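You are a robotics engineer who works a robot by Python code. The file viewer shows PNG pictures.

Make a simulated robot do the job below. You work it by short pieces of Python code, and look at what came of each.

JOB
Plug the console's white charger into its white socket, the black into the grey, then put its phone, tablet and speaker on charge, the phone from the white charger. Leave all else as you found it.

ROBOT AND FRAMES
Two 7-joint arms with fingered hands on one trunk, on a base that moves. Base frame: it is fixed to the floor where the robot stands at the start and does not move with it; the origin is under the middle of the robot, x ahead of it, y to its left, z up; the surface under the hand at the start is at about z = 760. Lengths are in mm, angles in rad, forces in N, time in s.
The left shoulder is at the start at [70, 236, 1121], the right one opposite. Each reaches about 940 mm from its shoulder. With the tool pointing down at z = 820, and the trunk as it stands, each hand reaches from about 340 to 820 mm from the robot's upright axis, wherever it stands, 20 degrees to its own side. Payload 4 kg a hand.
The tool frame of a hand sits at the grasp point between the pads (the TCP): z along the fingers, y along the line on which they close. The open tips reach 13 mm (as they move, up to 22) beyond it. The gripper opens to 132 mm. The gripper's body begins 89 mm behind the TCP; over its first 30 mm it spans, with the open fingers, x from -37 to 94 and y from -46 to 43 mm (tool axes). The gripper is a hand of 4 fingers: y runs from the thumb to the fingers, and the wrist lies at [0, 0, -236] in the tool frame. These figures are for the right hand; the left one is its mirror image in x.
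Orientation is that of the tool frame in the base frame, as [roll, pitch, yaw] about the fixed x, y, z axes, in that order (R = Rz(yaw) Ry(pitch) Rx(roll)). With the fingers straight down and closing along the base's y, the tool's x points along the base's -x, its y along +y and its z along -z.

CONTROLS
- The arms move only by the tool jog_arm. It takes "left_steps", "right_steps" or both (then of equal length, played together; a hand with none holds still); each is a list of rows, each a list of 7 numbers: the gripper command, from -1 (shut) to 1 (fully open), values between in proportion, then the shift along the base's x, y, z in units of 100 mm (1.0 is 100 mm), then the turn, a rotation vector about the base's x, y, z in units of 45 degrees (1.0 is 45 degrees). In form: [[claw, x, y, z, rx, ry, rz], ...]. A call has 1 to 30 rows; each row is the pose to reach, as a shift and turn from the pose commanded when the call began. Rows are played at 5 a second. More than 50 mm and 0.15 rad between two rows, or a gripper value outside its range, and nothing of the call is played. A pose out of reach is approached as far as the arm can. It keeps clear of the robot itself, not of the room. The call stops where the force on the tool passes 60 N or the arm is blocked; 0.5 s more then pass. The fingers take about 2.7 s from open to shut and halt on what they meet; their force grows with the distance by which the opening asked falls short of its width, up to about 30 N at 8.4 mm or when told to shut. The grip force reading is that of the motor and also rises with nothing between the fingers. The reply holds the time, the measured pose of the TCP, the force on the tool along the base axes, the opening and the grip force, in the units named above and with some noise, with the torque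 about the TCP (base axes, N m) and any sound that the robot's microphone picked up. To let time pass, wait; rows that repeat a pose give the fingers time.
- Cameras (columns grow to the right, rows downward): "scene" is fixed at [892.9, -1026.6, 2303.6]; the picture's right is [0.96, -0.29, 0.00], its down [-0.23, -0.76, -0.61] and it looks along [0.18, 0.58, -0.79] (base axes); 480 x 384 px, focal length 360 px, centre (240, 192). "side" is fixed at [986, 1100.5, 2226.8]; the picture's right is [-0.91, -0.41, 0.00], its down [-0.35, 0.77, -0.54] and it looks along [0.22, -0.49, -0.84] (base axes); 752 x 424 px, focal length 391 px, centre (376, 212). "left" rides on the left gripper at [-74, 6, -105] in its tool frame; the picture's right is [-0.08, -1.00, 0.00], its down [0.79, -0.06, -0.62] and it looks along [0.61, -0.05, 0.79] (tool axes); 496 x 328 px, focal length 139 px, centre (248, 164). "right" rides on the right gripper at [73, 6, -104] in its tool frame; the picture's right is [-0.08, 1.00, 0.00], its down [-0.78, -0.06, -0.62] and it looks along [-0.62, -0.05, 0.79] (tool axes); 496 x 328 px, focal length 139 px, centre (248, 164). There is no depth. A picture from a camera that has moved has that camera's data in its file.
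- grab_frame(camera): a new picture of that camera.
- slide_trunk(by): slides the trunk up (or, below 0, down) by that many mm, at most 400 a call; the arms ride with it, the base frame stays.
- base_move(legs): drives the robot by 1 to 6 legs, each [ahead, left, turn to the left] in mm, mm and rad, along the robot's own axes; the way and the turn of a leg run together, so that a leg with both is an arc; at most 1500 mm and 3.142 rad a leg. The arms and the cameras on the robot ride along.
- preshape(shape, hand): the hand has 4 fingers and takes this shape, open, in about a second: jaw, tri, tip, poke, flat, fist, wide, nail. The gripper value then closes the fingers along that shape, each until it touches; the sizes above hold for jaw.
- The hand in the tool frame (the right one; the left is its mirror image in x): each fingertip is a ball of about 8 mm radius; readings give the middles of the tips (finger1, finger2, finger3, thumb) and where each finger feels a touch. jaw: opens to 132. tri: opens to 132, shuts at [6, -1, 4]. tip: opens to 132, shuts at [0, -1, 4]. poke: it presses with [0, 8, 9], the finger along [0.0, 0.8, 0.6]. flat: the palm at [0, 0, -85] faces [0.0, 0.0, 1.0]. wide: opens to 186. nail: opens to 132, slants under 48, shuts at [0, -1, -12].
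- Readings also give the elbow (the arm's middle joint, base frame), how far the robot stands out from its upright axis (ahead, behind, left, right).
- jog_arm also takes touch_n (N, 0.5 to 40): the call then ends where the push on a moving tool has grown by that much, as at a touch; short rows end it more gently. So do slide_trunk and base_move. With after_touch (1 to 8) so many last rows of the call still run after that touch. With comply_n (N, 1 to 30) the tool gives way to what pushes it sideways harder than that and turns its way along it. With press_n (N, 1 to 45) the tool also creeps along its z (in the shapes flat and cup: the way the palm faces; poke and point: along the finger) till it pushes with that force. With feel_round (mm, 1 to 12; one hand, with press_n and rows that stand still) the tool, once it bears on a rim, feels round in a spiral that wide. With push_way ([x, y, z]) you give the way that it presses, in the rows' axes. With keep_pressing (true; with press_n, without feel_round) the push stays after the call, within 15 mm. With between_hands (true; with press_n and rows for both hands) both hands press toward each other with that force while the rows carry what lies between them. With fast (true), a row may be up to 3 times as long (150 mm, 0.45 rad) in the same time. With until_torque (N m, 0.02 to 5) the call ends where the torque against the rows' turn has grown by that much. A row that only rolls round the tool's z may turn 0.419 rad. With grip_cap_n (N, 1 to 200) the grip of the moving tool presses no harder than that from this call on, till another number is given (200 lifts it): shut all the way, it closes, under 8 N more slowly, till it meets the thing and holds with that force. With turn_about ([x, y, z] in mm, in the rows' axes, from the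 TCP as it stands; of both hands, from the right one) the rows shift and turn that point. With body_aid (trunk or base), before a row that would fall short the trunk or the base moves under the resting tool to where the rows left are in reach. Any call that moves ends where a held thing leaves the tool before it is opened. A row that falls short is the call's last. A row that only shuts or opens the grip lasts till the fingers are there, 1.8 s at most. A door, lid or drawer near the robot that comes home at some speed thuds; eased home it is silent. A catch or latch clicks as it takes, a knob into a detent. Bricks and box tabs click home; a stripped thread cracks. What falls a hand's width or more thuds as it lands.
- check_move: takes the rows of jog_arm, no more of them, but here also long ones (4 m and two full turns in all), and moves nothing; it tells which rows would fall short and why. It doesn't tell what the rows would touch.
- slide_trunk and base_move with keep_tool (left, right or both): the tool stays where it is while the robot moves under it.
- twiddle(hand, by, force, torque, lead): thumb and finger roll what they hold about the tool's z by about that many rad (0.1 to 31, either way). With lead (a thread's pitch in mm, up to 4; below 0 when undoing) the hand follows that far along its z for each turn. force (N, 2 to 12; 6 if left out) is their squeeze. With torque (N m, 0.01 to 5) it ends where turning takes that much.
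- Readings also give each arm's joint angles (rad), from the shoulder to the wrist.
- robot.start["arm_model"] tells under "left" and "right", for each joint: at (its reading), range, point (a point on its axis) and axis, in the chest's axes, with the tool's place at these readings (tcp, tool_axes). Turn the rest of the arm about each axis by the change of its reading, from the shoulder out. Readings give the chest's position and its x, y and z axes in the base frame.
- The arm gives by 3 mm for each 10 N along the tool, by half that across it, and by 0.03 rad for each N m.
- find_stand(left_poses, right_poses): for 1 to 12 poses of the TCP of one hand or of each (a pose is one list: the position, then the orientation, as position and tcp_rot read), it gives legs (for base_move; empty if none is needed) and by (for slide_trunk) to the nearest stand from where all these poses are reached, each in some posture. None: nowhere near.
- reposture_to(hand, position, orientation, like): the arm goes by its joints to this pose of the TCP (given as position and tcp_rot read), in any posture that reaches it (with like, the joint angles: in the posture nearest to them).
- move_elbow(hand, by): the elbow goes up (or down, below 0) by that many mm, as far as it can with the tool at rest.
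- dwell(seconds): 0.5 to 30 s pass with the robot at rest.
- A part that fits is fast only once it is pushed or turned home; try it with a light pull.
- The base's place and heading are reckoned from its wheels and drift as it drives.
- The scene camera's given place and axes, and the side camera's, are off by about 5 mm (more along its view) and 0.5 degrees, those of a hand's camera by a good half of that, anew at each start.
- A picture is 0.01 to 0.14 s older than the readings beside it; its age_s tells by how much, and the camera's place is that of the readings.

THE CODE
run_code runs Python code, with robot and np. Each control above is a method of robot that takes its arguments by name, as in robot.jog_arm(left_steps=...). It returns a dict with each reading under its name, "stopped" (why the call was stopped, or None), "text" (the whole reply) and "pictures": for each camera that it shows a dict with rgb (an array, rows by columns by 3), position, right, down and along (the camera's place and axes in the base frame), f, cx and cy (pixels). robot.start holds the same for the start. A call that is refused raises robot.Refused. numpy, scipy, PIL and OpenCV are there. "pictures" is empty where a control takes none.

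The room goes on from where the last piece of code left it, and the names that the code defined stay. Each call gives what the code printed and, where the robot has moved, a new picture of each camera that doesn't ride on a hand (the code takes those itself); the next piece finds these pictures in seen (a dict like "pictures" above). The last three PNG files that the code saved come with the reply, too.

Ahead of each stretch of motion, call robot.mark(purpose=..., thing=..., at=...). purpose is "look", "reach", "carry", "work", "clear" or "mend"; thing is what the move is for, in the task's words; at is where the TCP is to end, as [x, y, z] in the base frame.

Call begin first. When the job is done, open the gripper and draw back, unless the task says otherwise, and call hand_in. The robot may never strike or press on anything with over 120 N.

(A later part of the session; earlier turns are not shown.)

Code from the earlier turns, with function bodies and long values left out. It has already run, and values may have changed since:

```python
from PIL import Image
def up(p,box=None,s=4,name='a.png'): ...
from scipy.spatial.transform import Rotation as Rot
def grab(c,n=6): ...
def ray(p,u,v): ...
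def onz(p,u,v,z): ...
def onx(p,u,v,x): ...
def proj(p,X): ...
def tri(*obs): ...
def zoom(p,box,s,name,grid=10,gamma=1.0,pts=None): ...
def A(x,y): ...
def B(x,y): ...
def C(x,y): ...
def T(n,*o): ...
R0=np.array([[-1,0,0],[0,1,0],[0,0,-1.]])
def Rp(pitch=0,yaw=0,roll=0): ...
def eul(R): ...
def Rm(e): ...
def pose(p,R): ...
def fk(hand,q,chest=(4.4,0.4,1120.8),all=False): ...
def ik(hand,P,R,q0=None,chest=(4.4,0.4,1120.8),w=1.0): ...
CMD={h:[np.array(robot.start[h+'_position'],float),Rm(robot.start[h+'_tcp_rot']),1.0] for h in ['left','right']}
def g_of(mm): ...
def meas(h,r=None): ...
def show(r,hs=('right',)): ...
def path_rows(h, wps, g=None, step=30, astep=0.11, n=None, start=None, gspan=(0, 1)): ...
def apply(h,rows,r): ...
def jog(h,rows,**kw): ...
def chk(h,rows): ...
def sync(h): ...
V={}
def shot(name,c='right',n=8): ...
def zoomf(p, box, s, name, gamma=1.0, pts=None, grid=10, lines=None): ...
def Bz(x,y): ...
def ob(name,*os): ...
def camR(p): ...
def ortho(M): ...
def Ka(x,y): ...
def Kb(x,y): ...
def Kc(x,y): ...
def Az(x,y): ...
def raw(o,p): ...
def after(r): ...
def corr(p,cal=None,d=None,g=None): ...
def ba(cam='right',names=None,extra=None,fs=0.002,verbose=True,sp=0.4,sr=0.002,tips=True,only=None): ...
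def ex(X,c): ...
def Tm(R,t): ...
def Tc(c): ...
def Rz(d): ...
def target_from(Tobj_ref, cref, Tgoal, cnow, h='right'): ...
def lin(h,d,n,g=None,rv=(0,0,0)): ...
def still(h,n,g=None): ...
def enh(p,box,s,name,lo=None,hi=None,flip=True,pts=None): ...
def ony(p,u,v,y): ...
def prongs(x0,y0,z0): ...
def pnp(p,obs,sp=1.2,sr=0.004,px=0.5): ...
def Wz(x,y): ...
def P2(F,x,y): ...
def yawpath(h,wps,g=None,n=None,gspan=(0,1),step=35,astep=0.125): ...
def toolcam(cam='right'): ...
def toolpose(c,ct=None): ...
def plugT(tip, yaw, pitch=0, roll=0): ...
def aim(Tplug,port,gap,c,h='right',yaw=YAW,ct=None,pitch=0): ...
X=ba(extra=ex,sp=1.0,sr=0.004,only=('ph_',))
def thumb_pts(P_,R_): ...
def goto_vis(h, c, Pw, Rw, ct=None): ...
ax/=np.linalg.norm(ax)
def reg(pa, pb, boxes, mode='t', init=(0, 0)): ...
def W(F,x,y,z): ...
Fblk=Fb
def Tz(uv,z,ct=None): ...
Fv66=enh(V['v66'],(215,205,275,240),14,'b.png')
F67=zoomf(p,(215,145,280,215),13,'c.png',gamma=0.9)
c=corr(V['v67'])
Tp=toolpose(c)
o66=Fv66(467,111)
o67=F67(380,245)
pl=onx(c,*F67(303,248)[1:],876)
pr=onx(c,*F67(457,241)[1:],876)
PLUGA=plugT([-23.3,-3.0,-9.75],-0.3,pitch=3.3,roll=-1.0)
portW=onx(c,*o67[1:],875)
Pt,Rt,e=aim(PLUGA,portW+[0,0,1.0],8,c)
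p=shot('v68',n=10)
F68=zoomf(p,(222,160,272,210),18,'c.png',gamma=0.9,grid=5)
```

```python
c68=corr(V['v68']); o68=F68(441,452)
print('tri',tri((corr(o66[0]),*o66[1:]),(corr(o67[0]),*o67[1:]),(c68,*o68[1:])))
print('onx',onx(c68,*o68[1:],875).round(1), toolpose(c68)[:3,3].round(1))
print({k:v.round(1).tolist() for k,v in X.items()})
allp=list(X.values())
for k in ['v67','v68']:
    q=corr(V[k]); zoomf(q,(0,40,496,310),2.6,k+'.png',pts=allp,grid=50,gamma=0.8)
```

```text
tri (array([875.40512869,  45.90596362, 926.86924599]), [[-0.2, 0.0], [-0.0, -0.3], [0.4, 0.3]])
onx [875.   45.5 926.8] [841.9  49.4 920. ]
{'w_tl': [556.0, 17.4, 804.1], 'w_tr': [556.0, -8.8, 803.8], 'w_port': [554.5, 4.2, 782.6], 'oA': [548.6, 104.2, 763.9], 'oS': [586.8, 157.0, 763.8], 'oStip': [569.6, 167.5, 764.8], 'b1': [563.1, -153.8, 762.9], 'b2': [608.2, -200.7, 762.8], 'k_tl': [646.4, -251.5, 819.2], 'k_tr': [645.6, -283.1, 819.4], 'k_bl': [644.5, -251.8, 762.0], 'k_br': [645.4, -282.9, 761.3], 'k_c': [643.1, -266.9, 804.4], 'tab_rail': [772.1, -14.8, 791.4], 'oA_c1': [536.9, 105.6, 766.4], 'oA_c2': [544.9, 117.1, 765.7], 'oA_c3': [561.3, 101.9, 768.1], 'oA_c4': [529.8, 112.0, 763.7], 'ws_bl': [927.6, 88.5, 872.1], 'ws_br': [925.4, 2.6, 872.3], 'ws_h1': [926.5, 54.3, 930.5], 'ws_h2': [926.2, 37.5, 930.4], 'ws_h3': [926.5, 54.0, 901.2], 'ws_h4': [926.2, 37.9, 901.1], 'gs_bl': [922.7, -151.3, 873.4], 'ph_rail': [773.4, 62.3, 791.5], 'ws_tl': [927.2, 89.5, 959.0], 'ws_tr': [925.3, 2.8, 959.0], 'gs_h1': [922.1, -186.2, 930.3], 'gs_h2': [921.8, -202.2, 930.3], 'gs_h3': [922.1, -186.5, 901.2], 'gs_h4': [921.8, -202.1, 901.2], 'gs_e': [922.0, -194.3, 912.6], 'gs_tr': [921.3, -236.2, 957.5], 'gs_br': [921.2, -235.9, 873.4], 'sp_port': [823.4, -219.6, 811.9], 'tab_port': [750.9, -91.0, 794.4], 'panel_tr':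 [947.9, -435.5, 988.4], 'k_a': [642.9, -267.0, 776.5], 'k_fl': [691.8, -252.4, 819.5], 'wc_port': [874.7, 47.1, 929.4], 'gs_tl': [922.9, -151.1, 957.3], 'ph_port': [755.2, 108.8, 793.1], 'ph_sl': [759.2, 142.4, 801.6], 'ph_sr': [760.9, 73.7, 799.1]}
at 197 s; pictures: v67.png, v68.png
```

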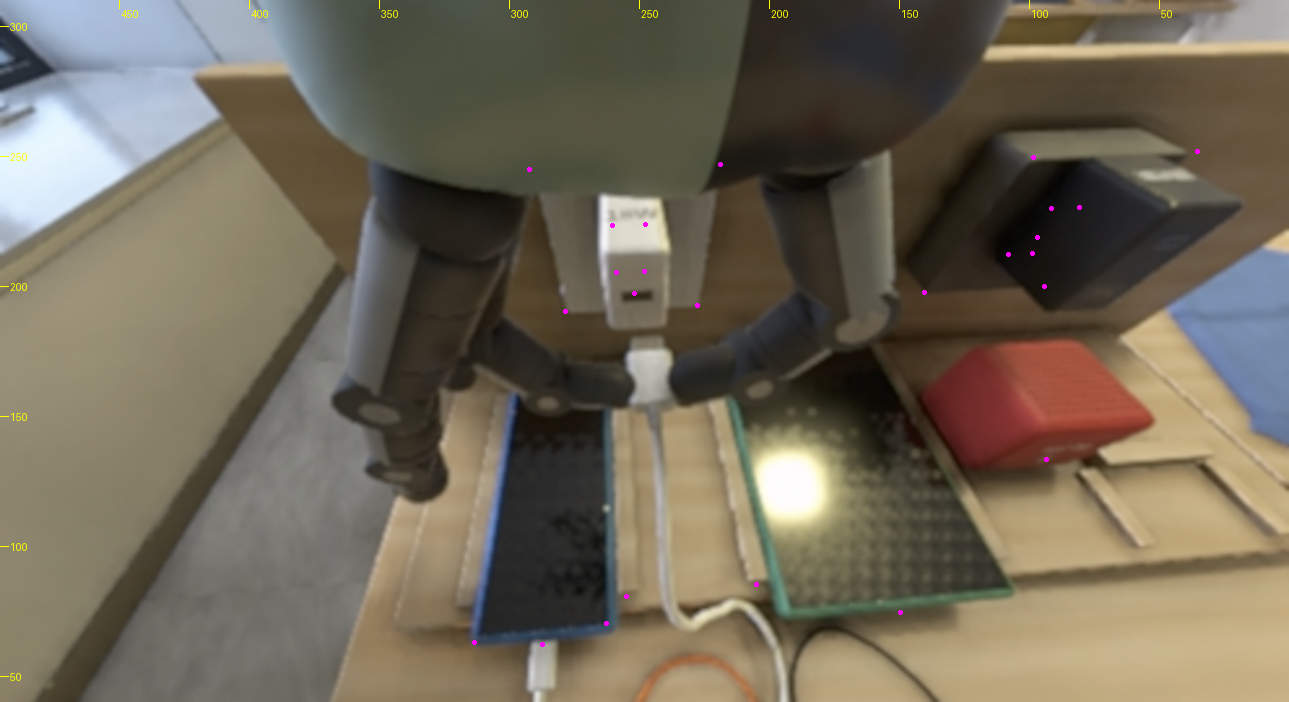

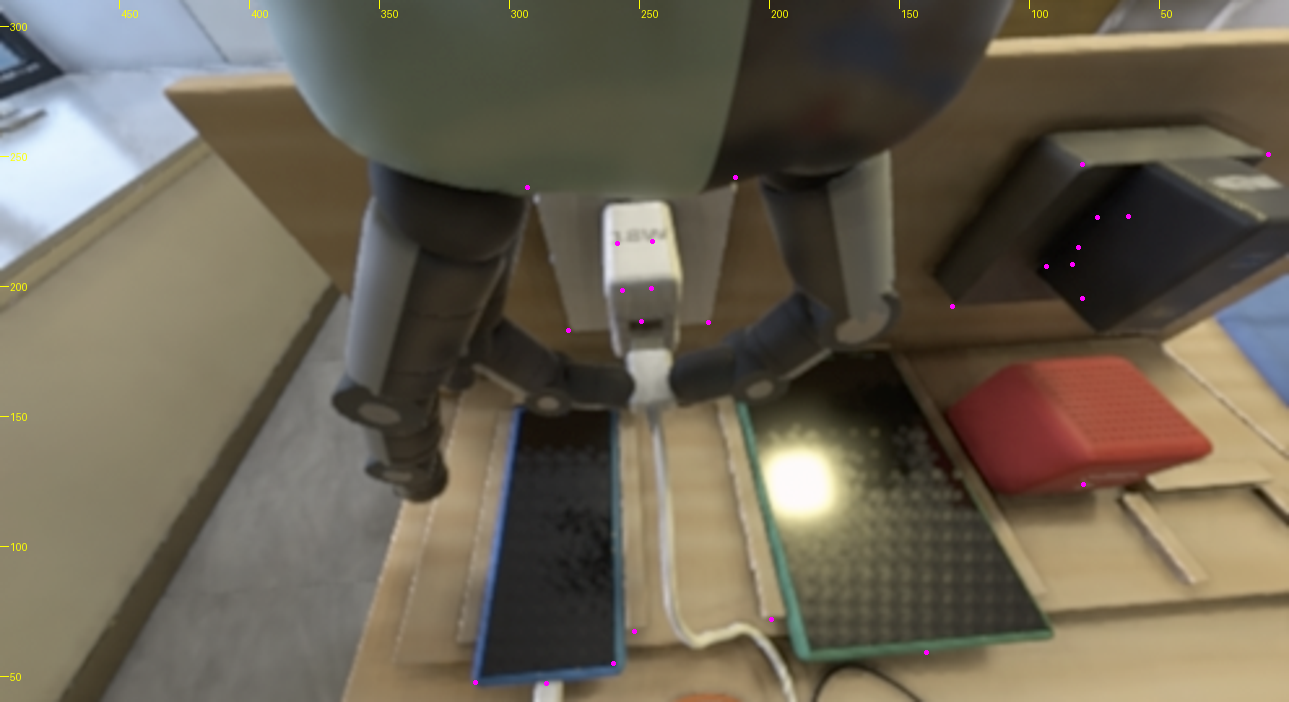

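```python
def rayfeed(c,o,tipuv,xport,plug,h='right',g0=3.0,g1=-2.5,n0=3,n1=6,ct=None):
    # rows that put the tip's centre on the line of sight of the port, then feed along that line
    Tp=toolpose(c,ct); port=onx(c,*o[1:],xport)
    tipT=Tz(tipuv,plug[2,3],ct); tipW=Tp[:3,:3]@tipT+Tp[:3,3]
    d=tipW-c['position']; d/=d@ax
    a=port-d*g0-tipW; b=port-d*g1-tipW
    print('tip',tipT.round(1),'port-tip',(port-tipW).round(2),'ray',d.round(2),'a',a.round(2),'b',b.round(2))
    D=[a*(i+1)/n0 for i in range(n0)]+[a+(b-a)*(i+1)/n1 for i in range(n1)]
    return [[CMD[h][2],*(x/100).tolist(),0,0,0] for x in D]
robot.mark(purpose='work',thing="white cable's big plug into the white charger",at=[860,49,921])
rows=rayfeed(c68,o68,(247.0,179.2),874.5,PLUGA,g0=2.5,g1=-2.0,n1=5)
r=jog('right',rows,touch_n=1.5)
p=shot('v69',n=10); F69=zoomf(p,(222,160,272,210),18,'c.png',gamma=0.9,grid=5)
x,Wp=reg(V['v68'],V['v69'],[(232,196,266,232)],'s',(0,-5)); print(x.round(3),Wp(*o68[1:]))
```

```text
tip [-23.3  -3.1  -9.7] port-tip [ 8.81 -0.26 -0.93] ray [ 1.   -0.08 -1.14] a [ 6.31 -0.06  1.93] b [10.81 -0.42 -3.22]
t 198.1 stopped stopped in row 5 (right hand): the force on the tool changed by as much as was asked; the commanded pose now lies on the row's line, as far along as the tool got
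right [849.8  49.9 921.9] pitch,roll,yaw [-3.27  1.06 -0.9 ] F [-0.2, 0.6, -1.6] T [0.02, 0.03, 0.05] open 9.7 gf 27.7 q [1.915, -0.082, -2.129, 1.134, -1.168, 0.609, 1.248]
  | right_touch: [-, [0.0, 6.8, -8.1], -, [0.4, -9.5, -8.7]]
  | right joints allow a turn about the tool's z of: [1.92, -4.538]
  | stopped in row 5 (right hand): the force on the tool changed by as much as was asked; the commanded pose now lies on the row's line, as far along as the tool got
[-5.220e-01 -6.074e+00 -6.000e-03  2.100e-02  5.000e-03] [247.08912926 178.19916631]
at 198 s; pictures: scene, side, c.png
```

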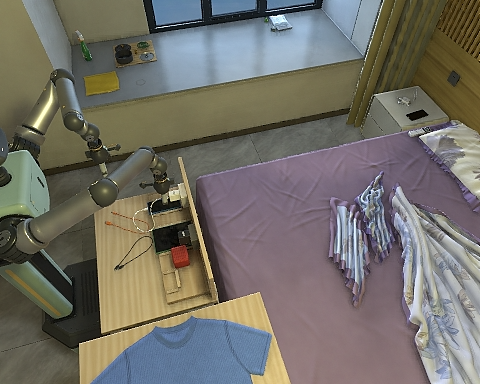

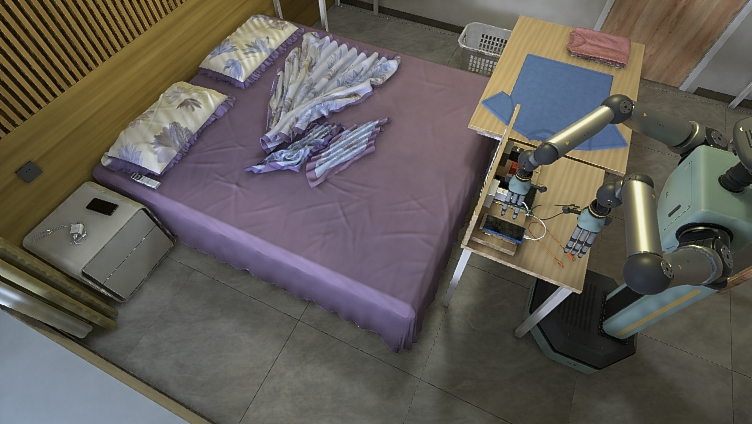

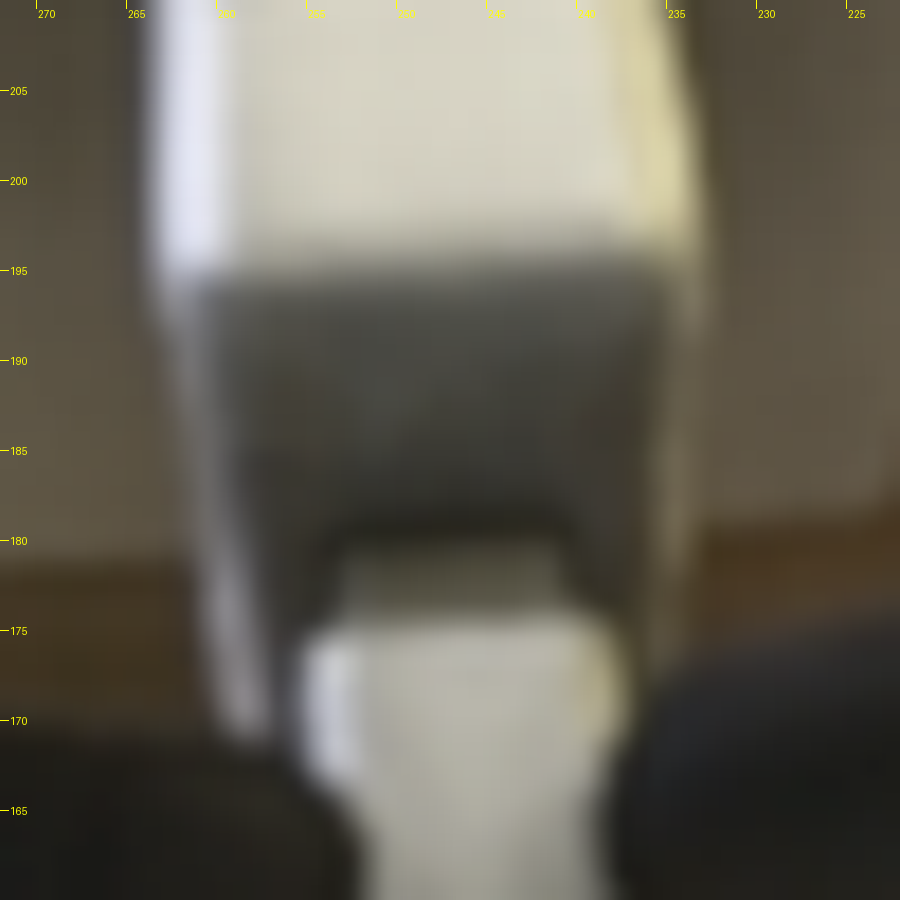

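```python
rows=lin('right',[0,0,-0.9],2,-1); rows+=[rows[-1]]*10
r=jog('right',rows,press_n=15,push_way=ax.tolist()); print(r['right_fingertips'])
p=shot('v70',n=10); F70=zoomf(p,(222,145,272,210),14,'c.png',gamma=0.9,grid=5)
```

```text
t 200.8 stopped None
right [857.8  49.3 921.3] pitch,roll,yaw [-3.38  0.89 -0.95] F [-14.1, -0.2, 1.1] T [0.02, -0.18, -0.04] open 9.7 gf 27.9 q [1.901, -0.119, -2.164, 1.052, -1.171, 0.653, 1.204]
  | left_mean force: [-0.17, -0.05, 0.19]
  | right_mean force: [-11.36, -0.72, 1.13]
  | right_touch: [-, [-0.3, 6.5, -7.9], -, [-0.7, -9.5, -8.8]]
  | right joints allow a turn about the tool's z of: [1.92, -4.538]
  | heard: snap
[[22.5, 77.9, 4.1], [-0.6, 12.1, -11.5], [-23.2, 77.7, 4.4], [0.5, -15.5, -13.1]]
at 201 s; pictures: scene, side, c.png
```

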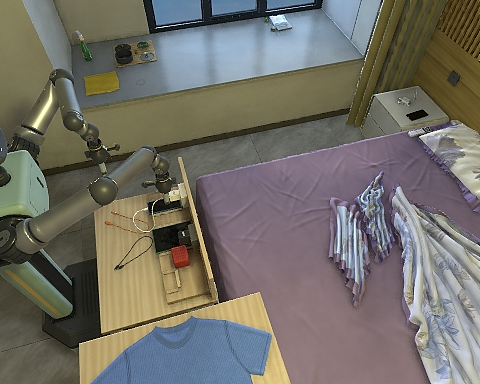

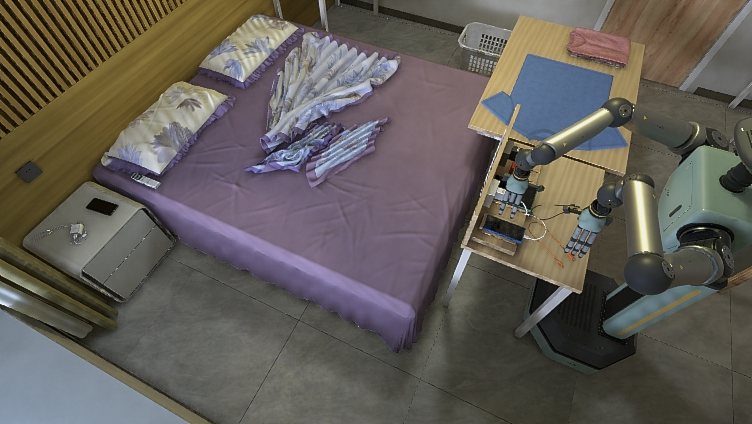

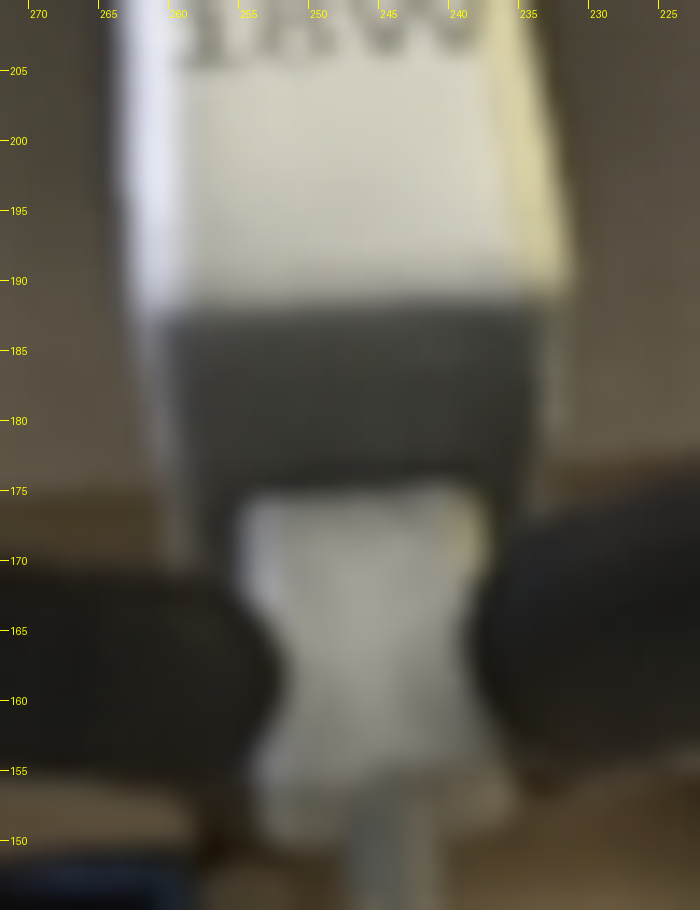

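```python
P,R=meas('right'); CMD['right'][0]=P+ax*5.0; CMD['right'][1]=R
r=jog('right',[[-1,-0.03,0,0,0,0,0],[-1,-0.058,0,0,0,0,0],[-1,-0.058,0,0,0,0,0],[-1,-0.058,0,0,0,0,0]])
robot.mark(purpose='clear',thing="white cable's big plug, seated in the white charger",at=[850,49,950])
rows=[[g_of(20),0.005,0,0,0,0,0],[g_of(30),0.005,0,0,0,0,0],[g_of(32),-0.01,0,0.06,0,0,0],[g_of(32),-0.04,0,0.18,0,0,0],[g_of(32),-0.08,0,0.28,0,0,0]]
r=jog('right',rows)
p=shot('v71',n=6); Image.fromarray(p['rgb']).rotate(180).resize((992,656),Image.BICUBIC).save('a.png')
sc=grab('scene',10); sd=grab('side',10)
zoom(sc,(95,195,200,290),9,'b.png')
```

```text
t 201.6 stopped None
right [857.5  48.9 921.5] pitch,roll,yaw [-3.15  1.06 -0.95] F [0.0, 3.0, 0.0] T [0.0, -0.04, 0.04] open 9.7 gf 28.0 q [1.906, -0.101, -2.149, 1.082, -1.169, 0.632, 1.218]
  | left_mean force: [0.45, -0.14, 0.65]
  | right_mean force: [-0.42, 2.27, 0.36]
  | right_touch: [-, [-1.3, 7.4, -8.0], -, [0.1, -9.3, -9.3]]
  | right joints allow a turn about the tool's z of: [1.92, -4.538]
t 204.3 stopped None
right [849.5  49.1 951.2] pitch,roll,yaw [-3.27  1.06 -0.95] F [-0.2, 0.3, 0.5] T [-0.03, 0.02, -0.02] open 31.2 gf 0.1 q [1.958, -0.084, -2.114, 1.124, -1.21, 0.649, 1.223]
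  | right joints allow a turn about the tool's z of: [1.92, -4.538]
at 204 s; pictures: scene, side, a.png, b.png
```

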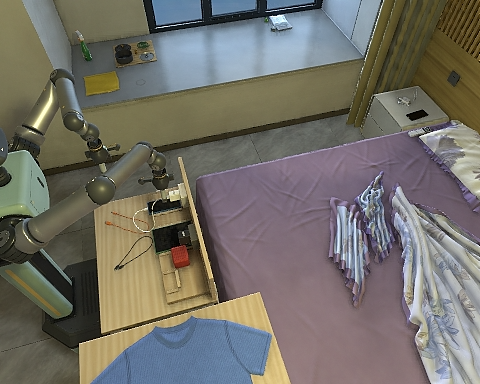

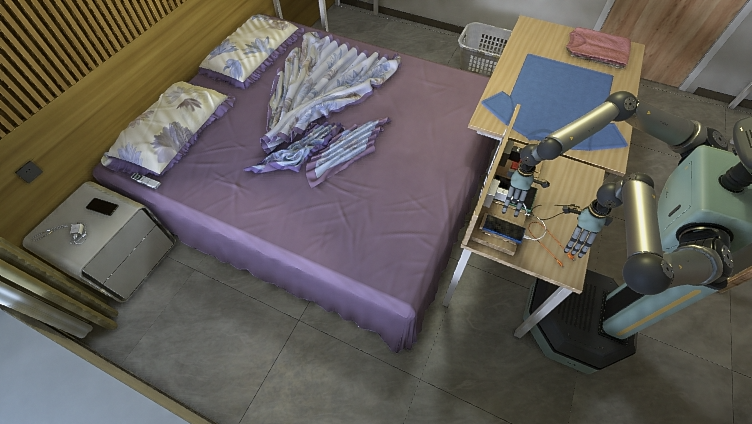

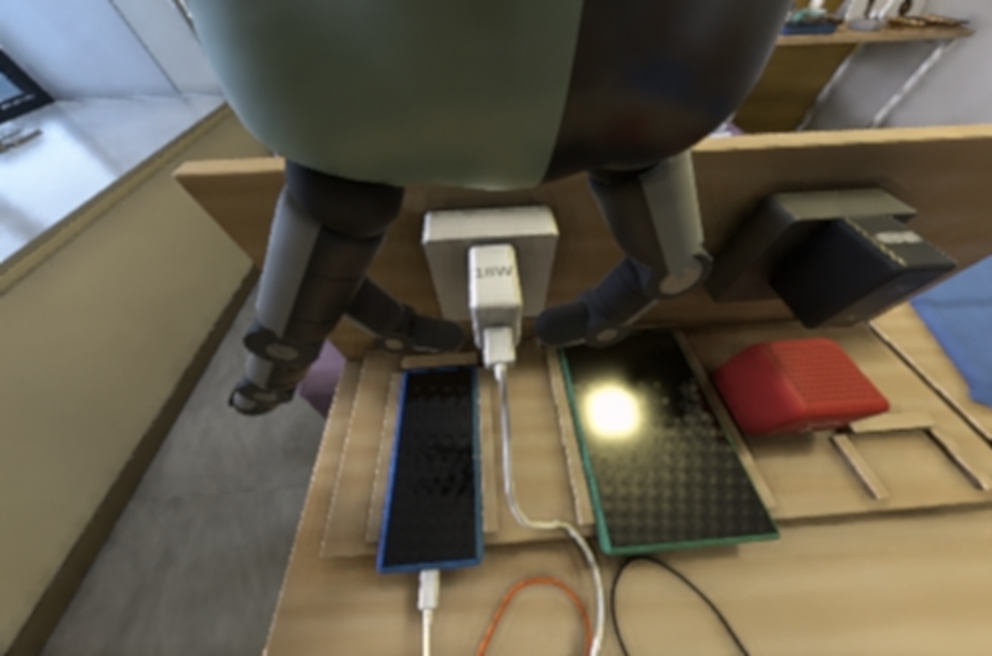

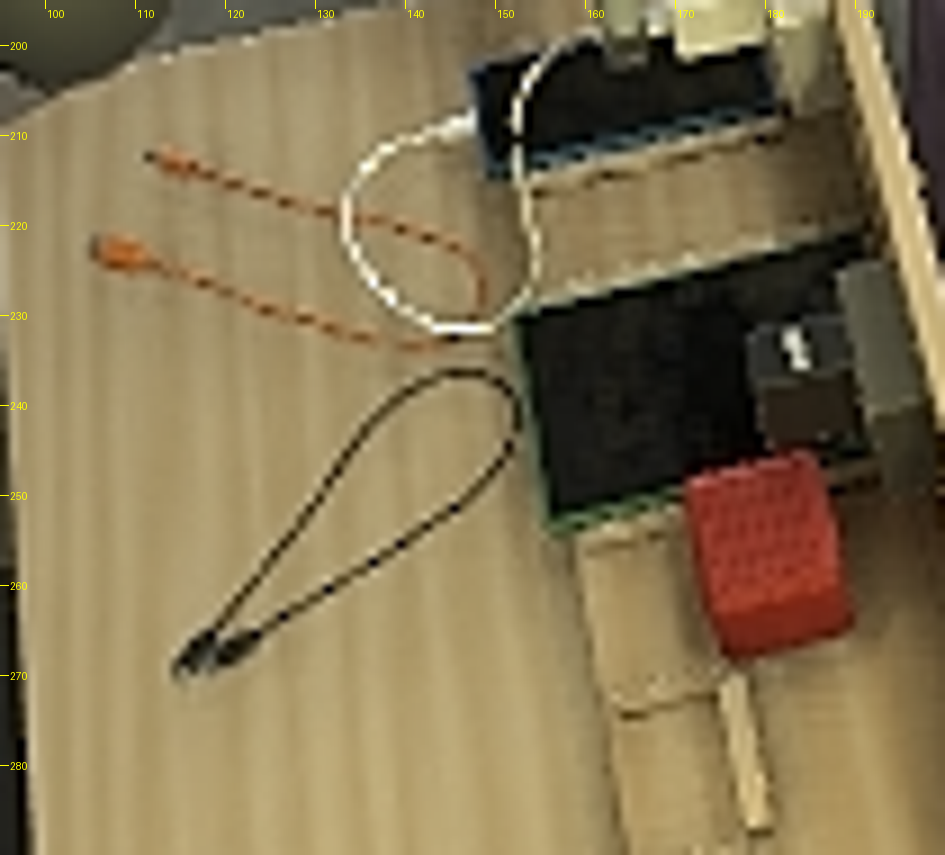

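```python
zoomf(V['v71'],(235,15,325,230),4.2,'a.png',gamma=0.6,grid=20); zoomf(V['v68'],(235,15,325,230),4.2,'b.png',gamma=0.6,grid=20)
ia,ib=Image.open('a.png'),Image.open('b.png'); W_=Image.new('RGB',(ia.width*2,ia.height)); W_.paste(ia,(0,0)); W_.paste(ib,(ia.width,0)); W_.save('a.png')
zoom(sd,(465,140,600,280),6.5,'b.png',gamma=0.8)
B={k:W(Fblk,*a) for k,a in dict(b1_shL=(562,228,766),b1_shR=(703,298,766),b1_reL=(480,535,766),b1_reR=(630,605,766),b1_tip=(665,160,765),b1_sr=(510,755,764),
 b2_shL=(380,275,766),b2_shR=(500,420,766),b2_reL=(190,530,766),b2_reR=(305,655,766),b2_tip=(505,270,765),b2_sr=(150,725,764)).items()}
for k,v in B.items(): print(k,v.round(1))
for b in ('b1','b2'):
    s_=(B[b+'_shL']+B[b+'_shR'])/2; e_=(B[b+'_reL']+B[b+'_reR'])/2; d=s_-e_; print(b,s_.round(1),e_.round(1),np.linalg.norm(d).round(1),np.degrees(np.arctan2(d[1],d[0])).round(1),np.linalg.norm(B[b+'_shL']-B[b+'_shR']).round(1))
```

```text
b1_shL [ 558.7 -162.5  766. ]
b1_shR [ 550.8 -155.   766. ]
b1_reL [ 571.4 -149.2  766. ]
b1_reR [ 563.4 -142.4  766. ]
b1_tip [ 549.3 -163.4  765. ]
b1_sr [ 574.  -138.5  764. ]
b2_shL [ 572.4 -164.9  766. ]
b2_shR [ 567.6 -154.2  766. ]
b2_reL [ 589.9 -156.7  766. ]
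b2_reR [ 584.8 -148.1  766. ]
b2_tip [ 563.6 -161.7  765. ]
b2_sr [ 595.7 -148.4  764. ]
b1 [ 554.7 -158.8  766. ] [ 567.4 -145.8  766. ] 18.1 -134.3 10.8
b2 [ 570.  -159.6  766. ] [ 587.3 -152.4  766. ] 18.8 -157.6 11.7
at 204 s; pictures: a.png, b.png
```

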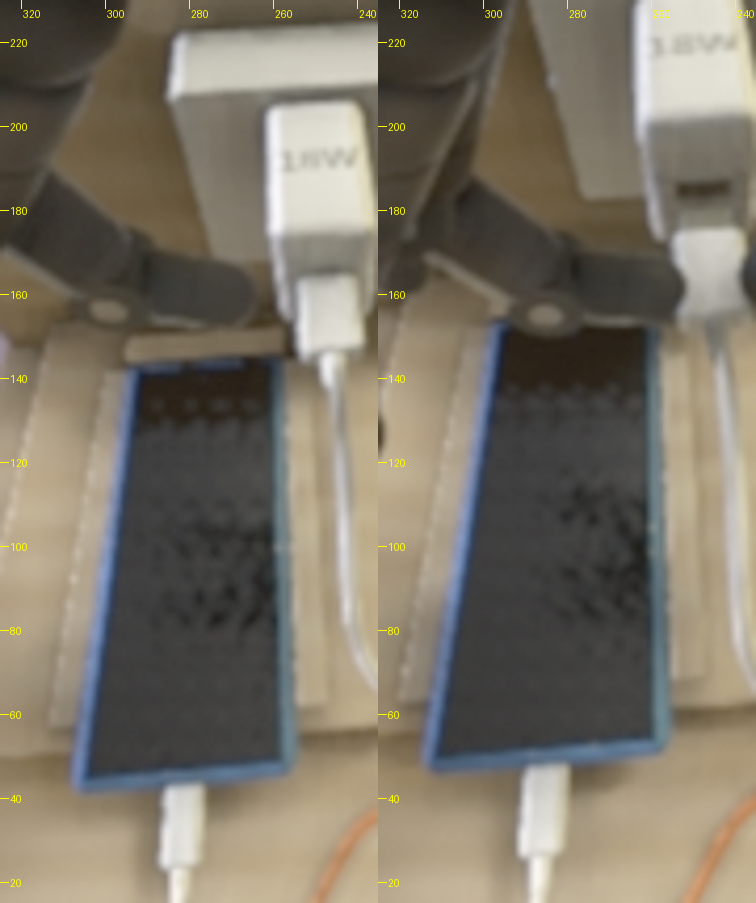

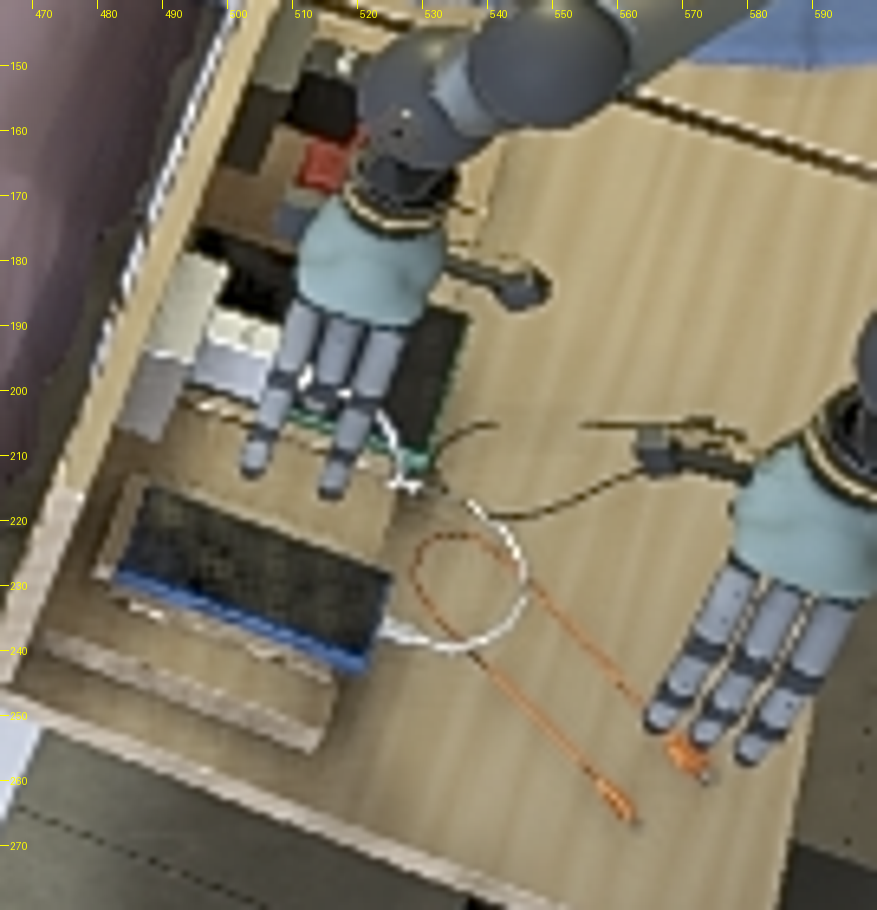

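```python
robot.mark(purpose='reach',thing="black cable's first plug",at=[640,-131,790])
sync('right')
wp=[([800,25,965],(-2,18,0.5)),([705,-60,915],(0,100,0)),([640,-131,795],(0,202,0.6))]
rows=yawpath('right',wp,g=g_of(22),astep=0.135)
print(len(rows),np.max(np.linalg.norm(np.diff(np.array([[0]*7]+rows)[:,4:],axis=0),axis=1))*np.pi/4); t=chk('right',rows)
st=[np.array([640,-131,795.]),Rp(0,202,0.6),g_of(22)]
rows2=yawpath('right',wp+[([582,-154,757],(0,203,0.6))],g=g_of(22),astep=0.135); print(robot.check_move(right_steps=rows2)['text'][:200])
```

```text
30 0.1267211886161071
check: every row is in reach
right fingertips at the last pose, as now bent (base frame): [[698.0, -214.0, 803.0], [649.0, -154.0, 804.0], [657.0, -234.0, 807.0], [630.0, -107.0, 807.0]]
every row is in reach
right fingertips at the last pose, as now bent (base frame): [[641.0, -236.0, 765.0], [591.0, -176.0, 766.0], [600.0, -257.0, 769.0], [572.0, -130.0, 769.0]]
at 204 s; pictures: scene, side
```

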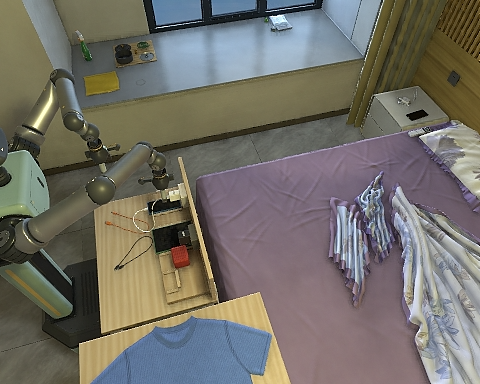

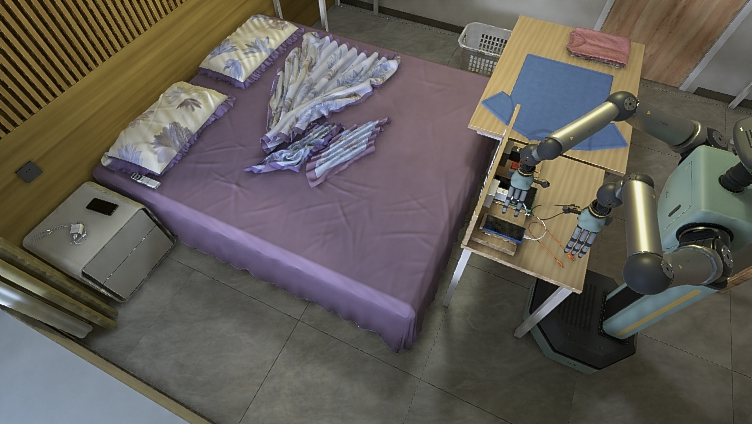

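```python
r=jog('right',rows)
p=shot('v72',n=10); Image.fromarray(p['rgb']).rotate(180).resize((992,656),Image.BICUBIC).save('a.png')
F72=zoomf(p,(195,110,295,210),9,'c.png',gamma=0.8)
```

```text
t 211.3 stopped None
right [ 639.6 -132.   794.3] pitch,roll,yaw [ 6.0000e-02  7.2000e-01 -1.5788e+02] F [-0.6, 0.7, -0.1] T [-0.02, 0.02, 0.0] open 23.0 gf 0.0 q [1.808, 0.532, -2.215, 2.204, -1.038, -0.133, -1.958]
  | right joints allow a turn about the tool's z of: [5.061, -1.047]
at 211 s; pictures: scene, side, a.png, c.png
```

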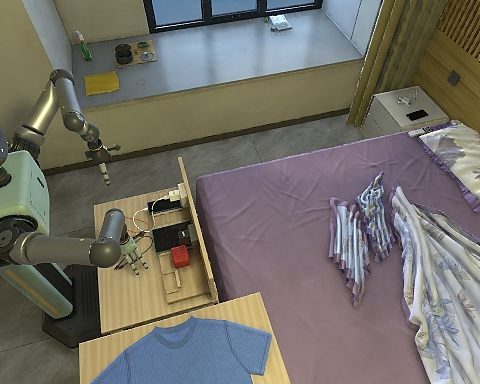

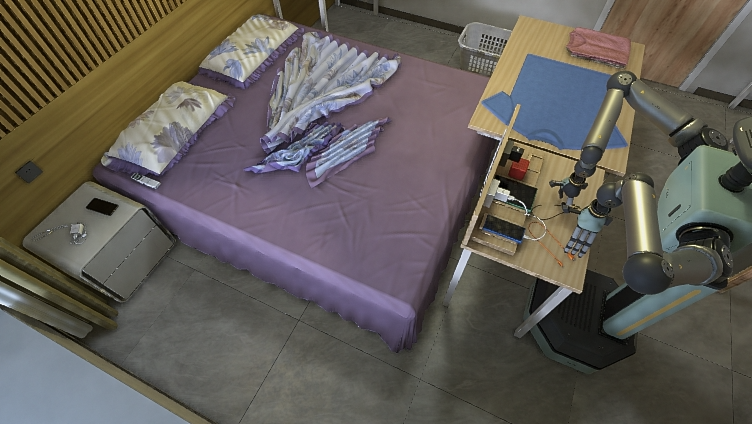

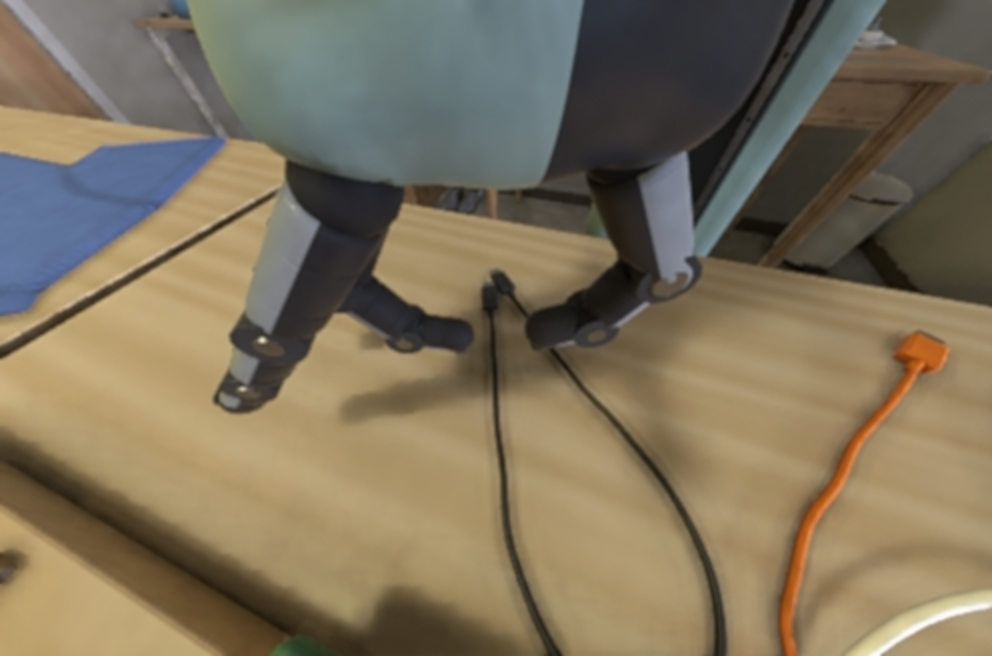

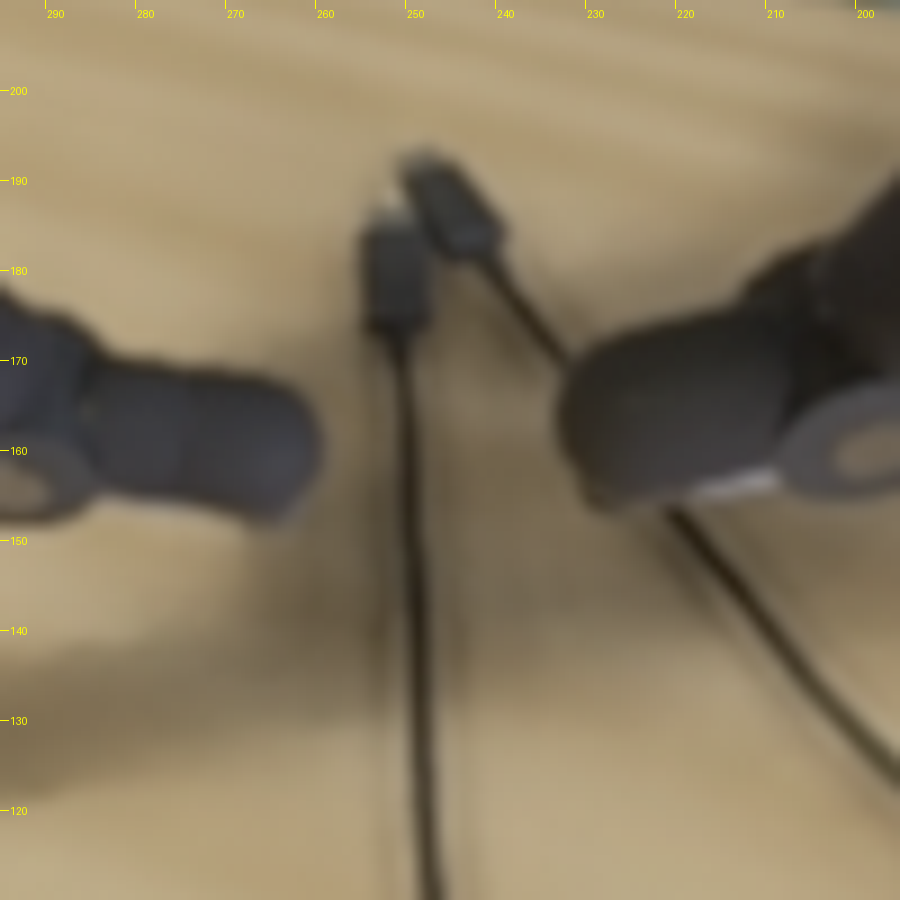

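```python
c=corr(V['v72']); print(toolpose(c)[:3,3].round(1))
for nm,a in dict(sh=(393,220,767),reBot=(398,337,761),c1=(405,420,762.5),c2=(414,560,762.5),c3=(421,700,762.5),c4=(431,890,762.5),b1sh=(430,166,767),b1re=(478,255,761),d1=(560,360,762.5),d2=(675,512,762.5),d3=(790,660,762.5),d4=(890,770,762.5)).items(): print(nm,W(F72,*a).round(1))
```

```text
[ 640.1 -131.9  794. ]
sh [ 572.3 -158.8  767. ]
reBot [ 590.9 -151.8  761. ]
c1 [ 607.2 -145.2  762.5]
c2 [ 629.4 -136.5  762.5]
c3 [ 648.2 -129.4  762.5]
c4 [ 669.7 -121.2  762.5]
b1sh [ 558.  -157.2  767. ]
b1re [ 569.9 -145.1  761. ]
d1 [ 589.3 -126.6  762.5]
d2 [ 611.3 -104.9  762.5]
d3 [629.  -87.  762.5]
d4 [639.9 -73.8 762.5]
at 211 s; pictures: none, as the robot has not moved
```

```python
yw=201.7; u_=Rz(yw)[:,0]; shB=np.array([572.3,-158.8,0])
Rw=Rp(0,yw,0.6)
Pw=shB-68*u_+[0,0,770.5]-Rw@np.array([0,-2,-11.5]); Pw[2]=759
Pt,Rt=goto_vis('right',c,Pw,Rw); print(Pt)
robot.mark(purpose='reach',thing="black cable's first plug",at=[585,-156,757])
r=jog('right',path_rows('right',[(Pt,Rt)],g=g_of(20),n=5))
rows=path_rows('right',[(CMD['right'][0]+54.5*u_,CMD['right'][1])],n=10)
r=jog('right',rows,press_n=2); print(r['right_fingertips'])
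p=shot('v73',n=8); F73=zoomf(p,(195,120,295,210),10,'c.png',gamma=0.7)
```

```text
[ 636.16612453 -134.77086314  760.00448688]
t 212.7 stopped None
right [ 635.7 -135.   757.8] pitch,roll,yaw [   0.17    0.66 -158.51] F [0.0, 0.0, 0.1] T [-0.03, 0.02, 0.02] open 21.3 gf 0.0 q [1.695, 0.532, -2.227, 2.142, -1.016, -0.216, -2.005]
  | right joints allow a turn about the tool's z of: [5.061, -1.047]
t 215.2 stopped None
right [ 584.4 -154.2  756. ] pitch,roll,yaw [   0.17    0.55 -158.51] F [0.9, -0.3, 2.5] T [0.0, 0.01, 0.02] open 20.7 gf 0.0 q [1.676, 0.599, -2.265, 2.292, -1.023, -0.335, -1.948]
  | right_touch: [-, -, -, [-0.1, -20.3, -3.3]]
  | right joints allow a turn about the tool's z of: [4.887, -1.047]
[[22.9, 101.2, -10.9], [-0.3, 17.8, -11.1], [-23.6, 102.4, -11.8], [0.1, -20.2, -12.6]]
at 215 s; pictures: scene, side, c.png
```

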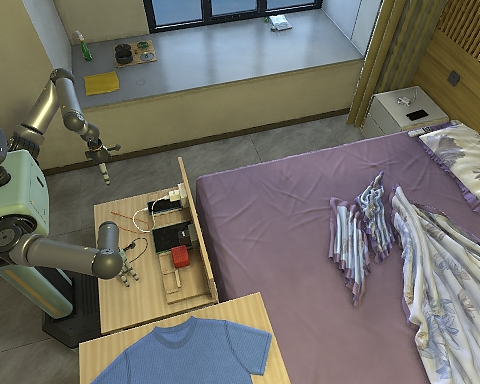

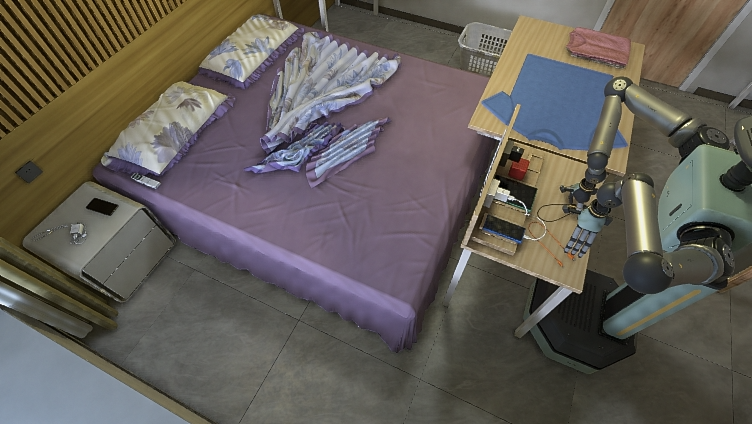

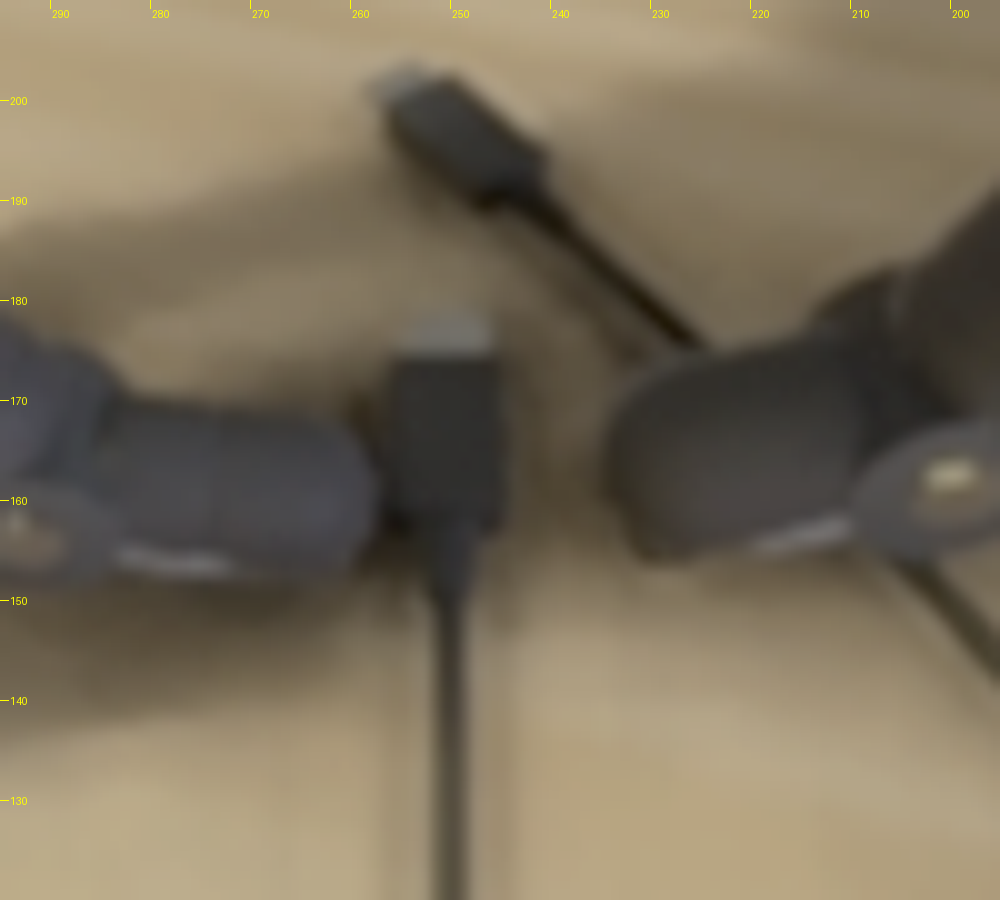

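```python
pts={nm:Tz(F73(*xy)[1:],z) for nm,xy,z in [('tip',(449,316),-9.0),('sh',(447,356),-11),('reBot',(447,540),-4.7),('sr',(449,600),-7.7),('cord',(452,890),-6.2),('shL',(391,358),-9.5),('shR',(503,352),-9.5)]}
for k,v in pts.items(): print(k,v.round(1))
d=pts['sr']-pts['tip']; ang=np.degrees(np.arctan2(-d[1],d[0])); print('yaw in tool',ang)
Tp=Tm(CMD['right'][1],np.zeros(3))
pin=pts['sh']+12.8*d/np.linalg.norm(d); dT=np.array([pin[0],pin[1]+2.0,0]); dW=CMD['right'][1]@dT; dW[2]=0; print(dT,dW)
r=jog('right',lin('right',dW,3,rv=(0,0,ang)),press_n=3)
p=shot('v74',n=6); F74=zoomf(p,(215,135,280,200),14,'b.png',gamma=0.6)
```

```text
tip [-23.1   0.1  -9. ]
sh [-15.8   0.7 -11. ]
reBot [ 1.7  1.9 -4.7]
sr [10.2  2.2 -7.7]
cord [35.7  3.6 -6.2]
shL [-17.3   6.2  -9.5]
shR [-17.3  -4.9  -9.5]
yaw in tool -3.60933635257863
[-3.01491078  3.51891637  0.        ] [-1.50929003 -4.38109029  0.        ]
t 216.1 stopped None
right [ 582.2 -159.7  757.6] pitch,roll,yaw [-6.0000e-02  4.4000e-01 -1.6218e+02] F [-0.5, 1.2, 3.3] T [0.07, 0.04, 0.0] open 20.9 gf 0.1 q [1.674, 0.623, -2.267, 2.3, -1.025, -0.346, -1.899]
  | right_touch: [-, -, -, [-0.2, -21.1, -2.7]]
  | right joints allow a turn about the tool's z of: [4.887, -1.047]
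at 216 s; pictures: scene, side, b.png
```

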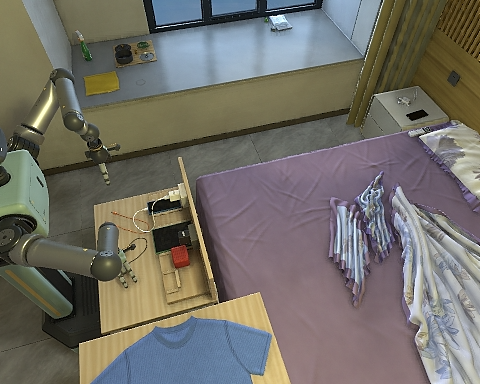

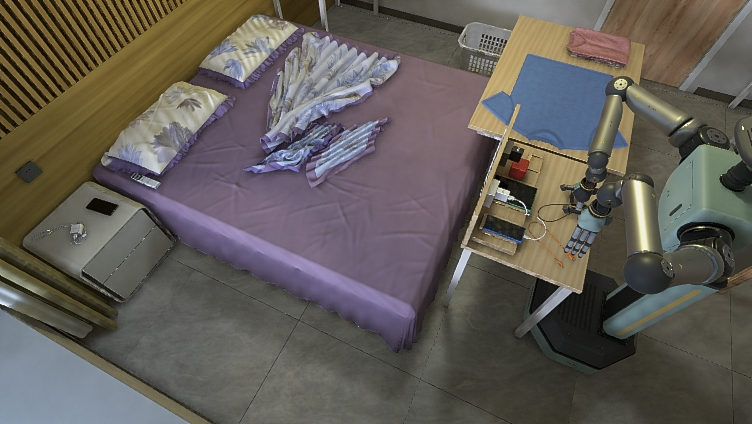

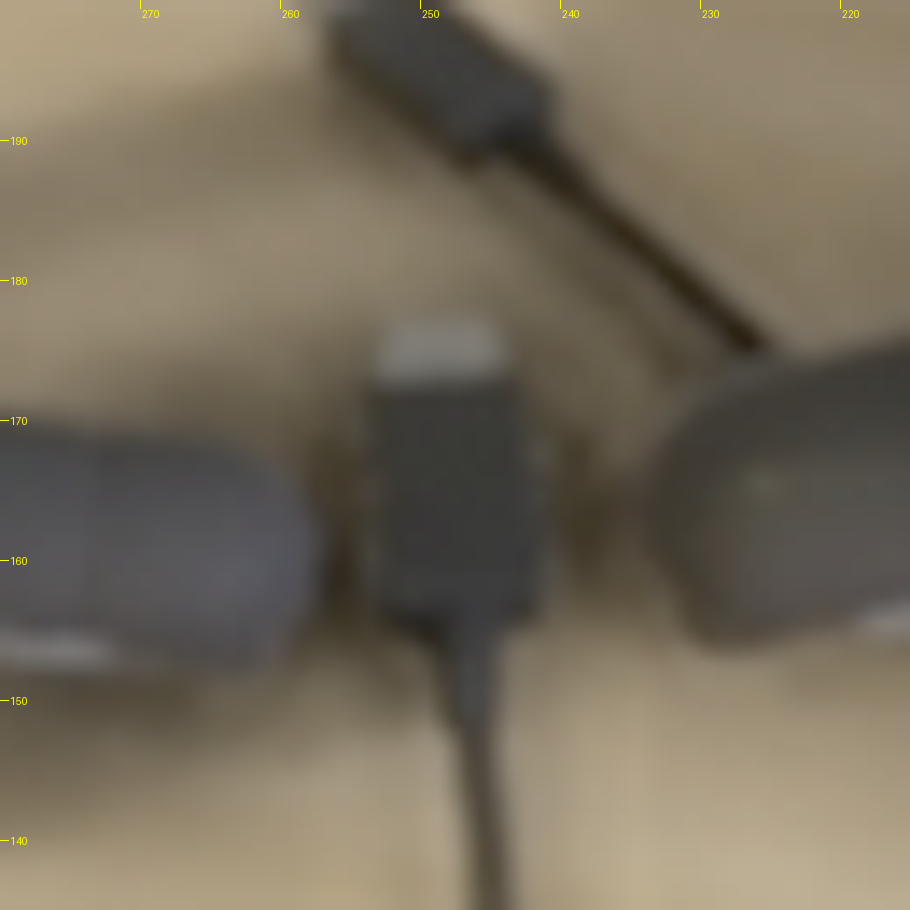

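```python
dW=CMD['right'][1]@np.array([-2.2,1.0,0]); dW[2]=0
rows=[[g_of(20),*(dW/100),0,0,0]]+[[-1,*(dW/100),0,0,0]]*3
r=jog('right',rows,press_n=4,grip_cap_n=20); print(r['right_fingertips'])
p=shot('v75',n=6); F75=zoomf(p,(215,135,280,200),14,'b.png',gamma=0.6)
robot.mark(purpose='carry',thing="black cable's first plug",at=[590,-157,790])
P,R=meas('right'); CMD['right'][0]=P+[0,0,-1.3]; CMD['right'][1]=R
rows=path_rows('right',[(P+[0,0,9],R),(P+[7,2,33],Rz(-3)@R)],g=-1,n=6)
r=jog('right',rows); print(r['right_fingertips'])
p=shot('v76',n=8); F76=zoomf(p,(215,135,280,200),14,'c.png',gamma=0.6)
Image.fromarray(p['rgb']).rotate(180).resize((992,656),Image.BICUBIC).save('a.png')
```

```text
t 217.8 stopped None
right [ 582.5 -162.6  757.2] pitch,roll,yaw [  -0.      1.29 -162.07] F [1.0, -1.5, 5.5] T [-0.43, -0.13, 0.03] open 6.3 gf 20.1 q [1.674, 0.616, -2.271, 2.307, -1.037, -0.356, -1.885]
  | left_mean force: [0.34, -0.31, 0.15]
  | right_mean force: [0.26, -0.04, 3.36]
  | right_touch: [[22.5, 96.6, -1.1], [0.5, 3.9, -7.1], [-23.0, 96.6, -0.9], [0.4, -8.3, -7.6]]
  | right joints allow a turn about the tool's z of: [4.887, -1.047]
[[22.9, 96.1, -6.7], [-0.1, 10.1, -10.9], [-22.5, 97.2, -6.7], [-0.6, -14.4, -13.2]]
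t 219.5 stopped None
right [ 588.2 -158.8  791.5] pitch,roll,yaw [-1.1000e-01  6.1000e-01 -1.6499e+02] F [-0.1, -0.1, 0.6] T [0.04, 0.0, 0.03] open 4.4 gf 19.7 q [1.712, 0.667, -2.161, 2.358, -1.138, -0.272, -1.803]
  | right_touch: [-, [0.0, 4.4, -5.1], -, [-0.4, -6.5, -7.2]]
  | right joints allow a turn about the tool's z of: [4.712, -1.222]
[[22.7, 78.7, 3.0], [0.5, 10.3, -10.1], [-23.4, 81.3, 2.8], [0.5, -14.0, -11.4]]
at 220 s; pictures: scene, side, b.png, c.png, a.png
```

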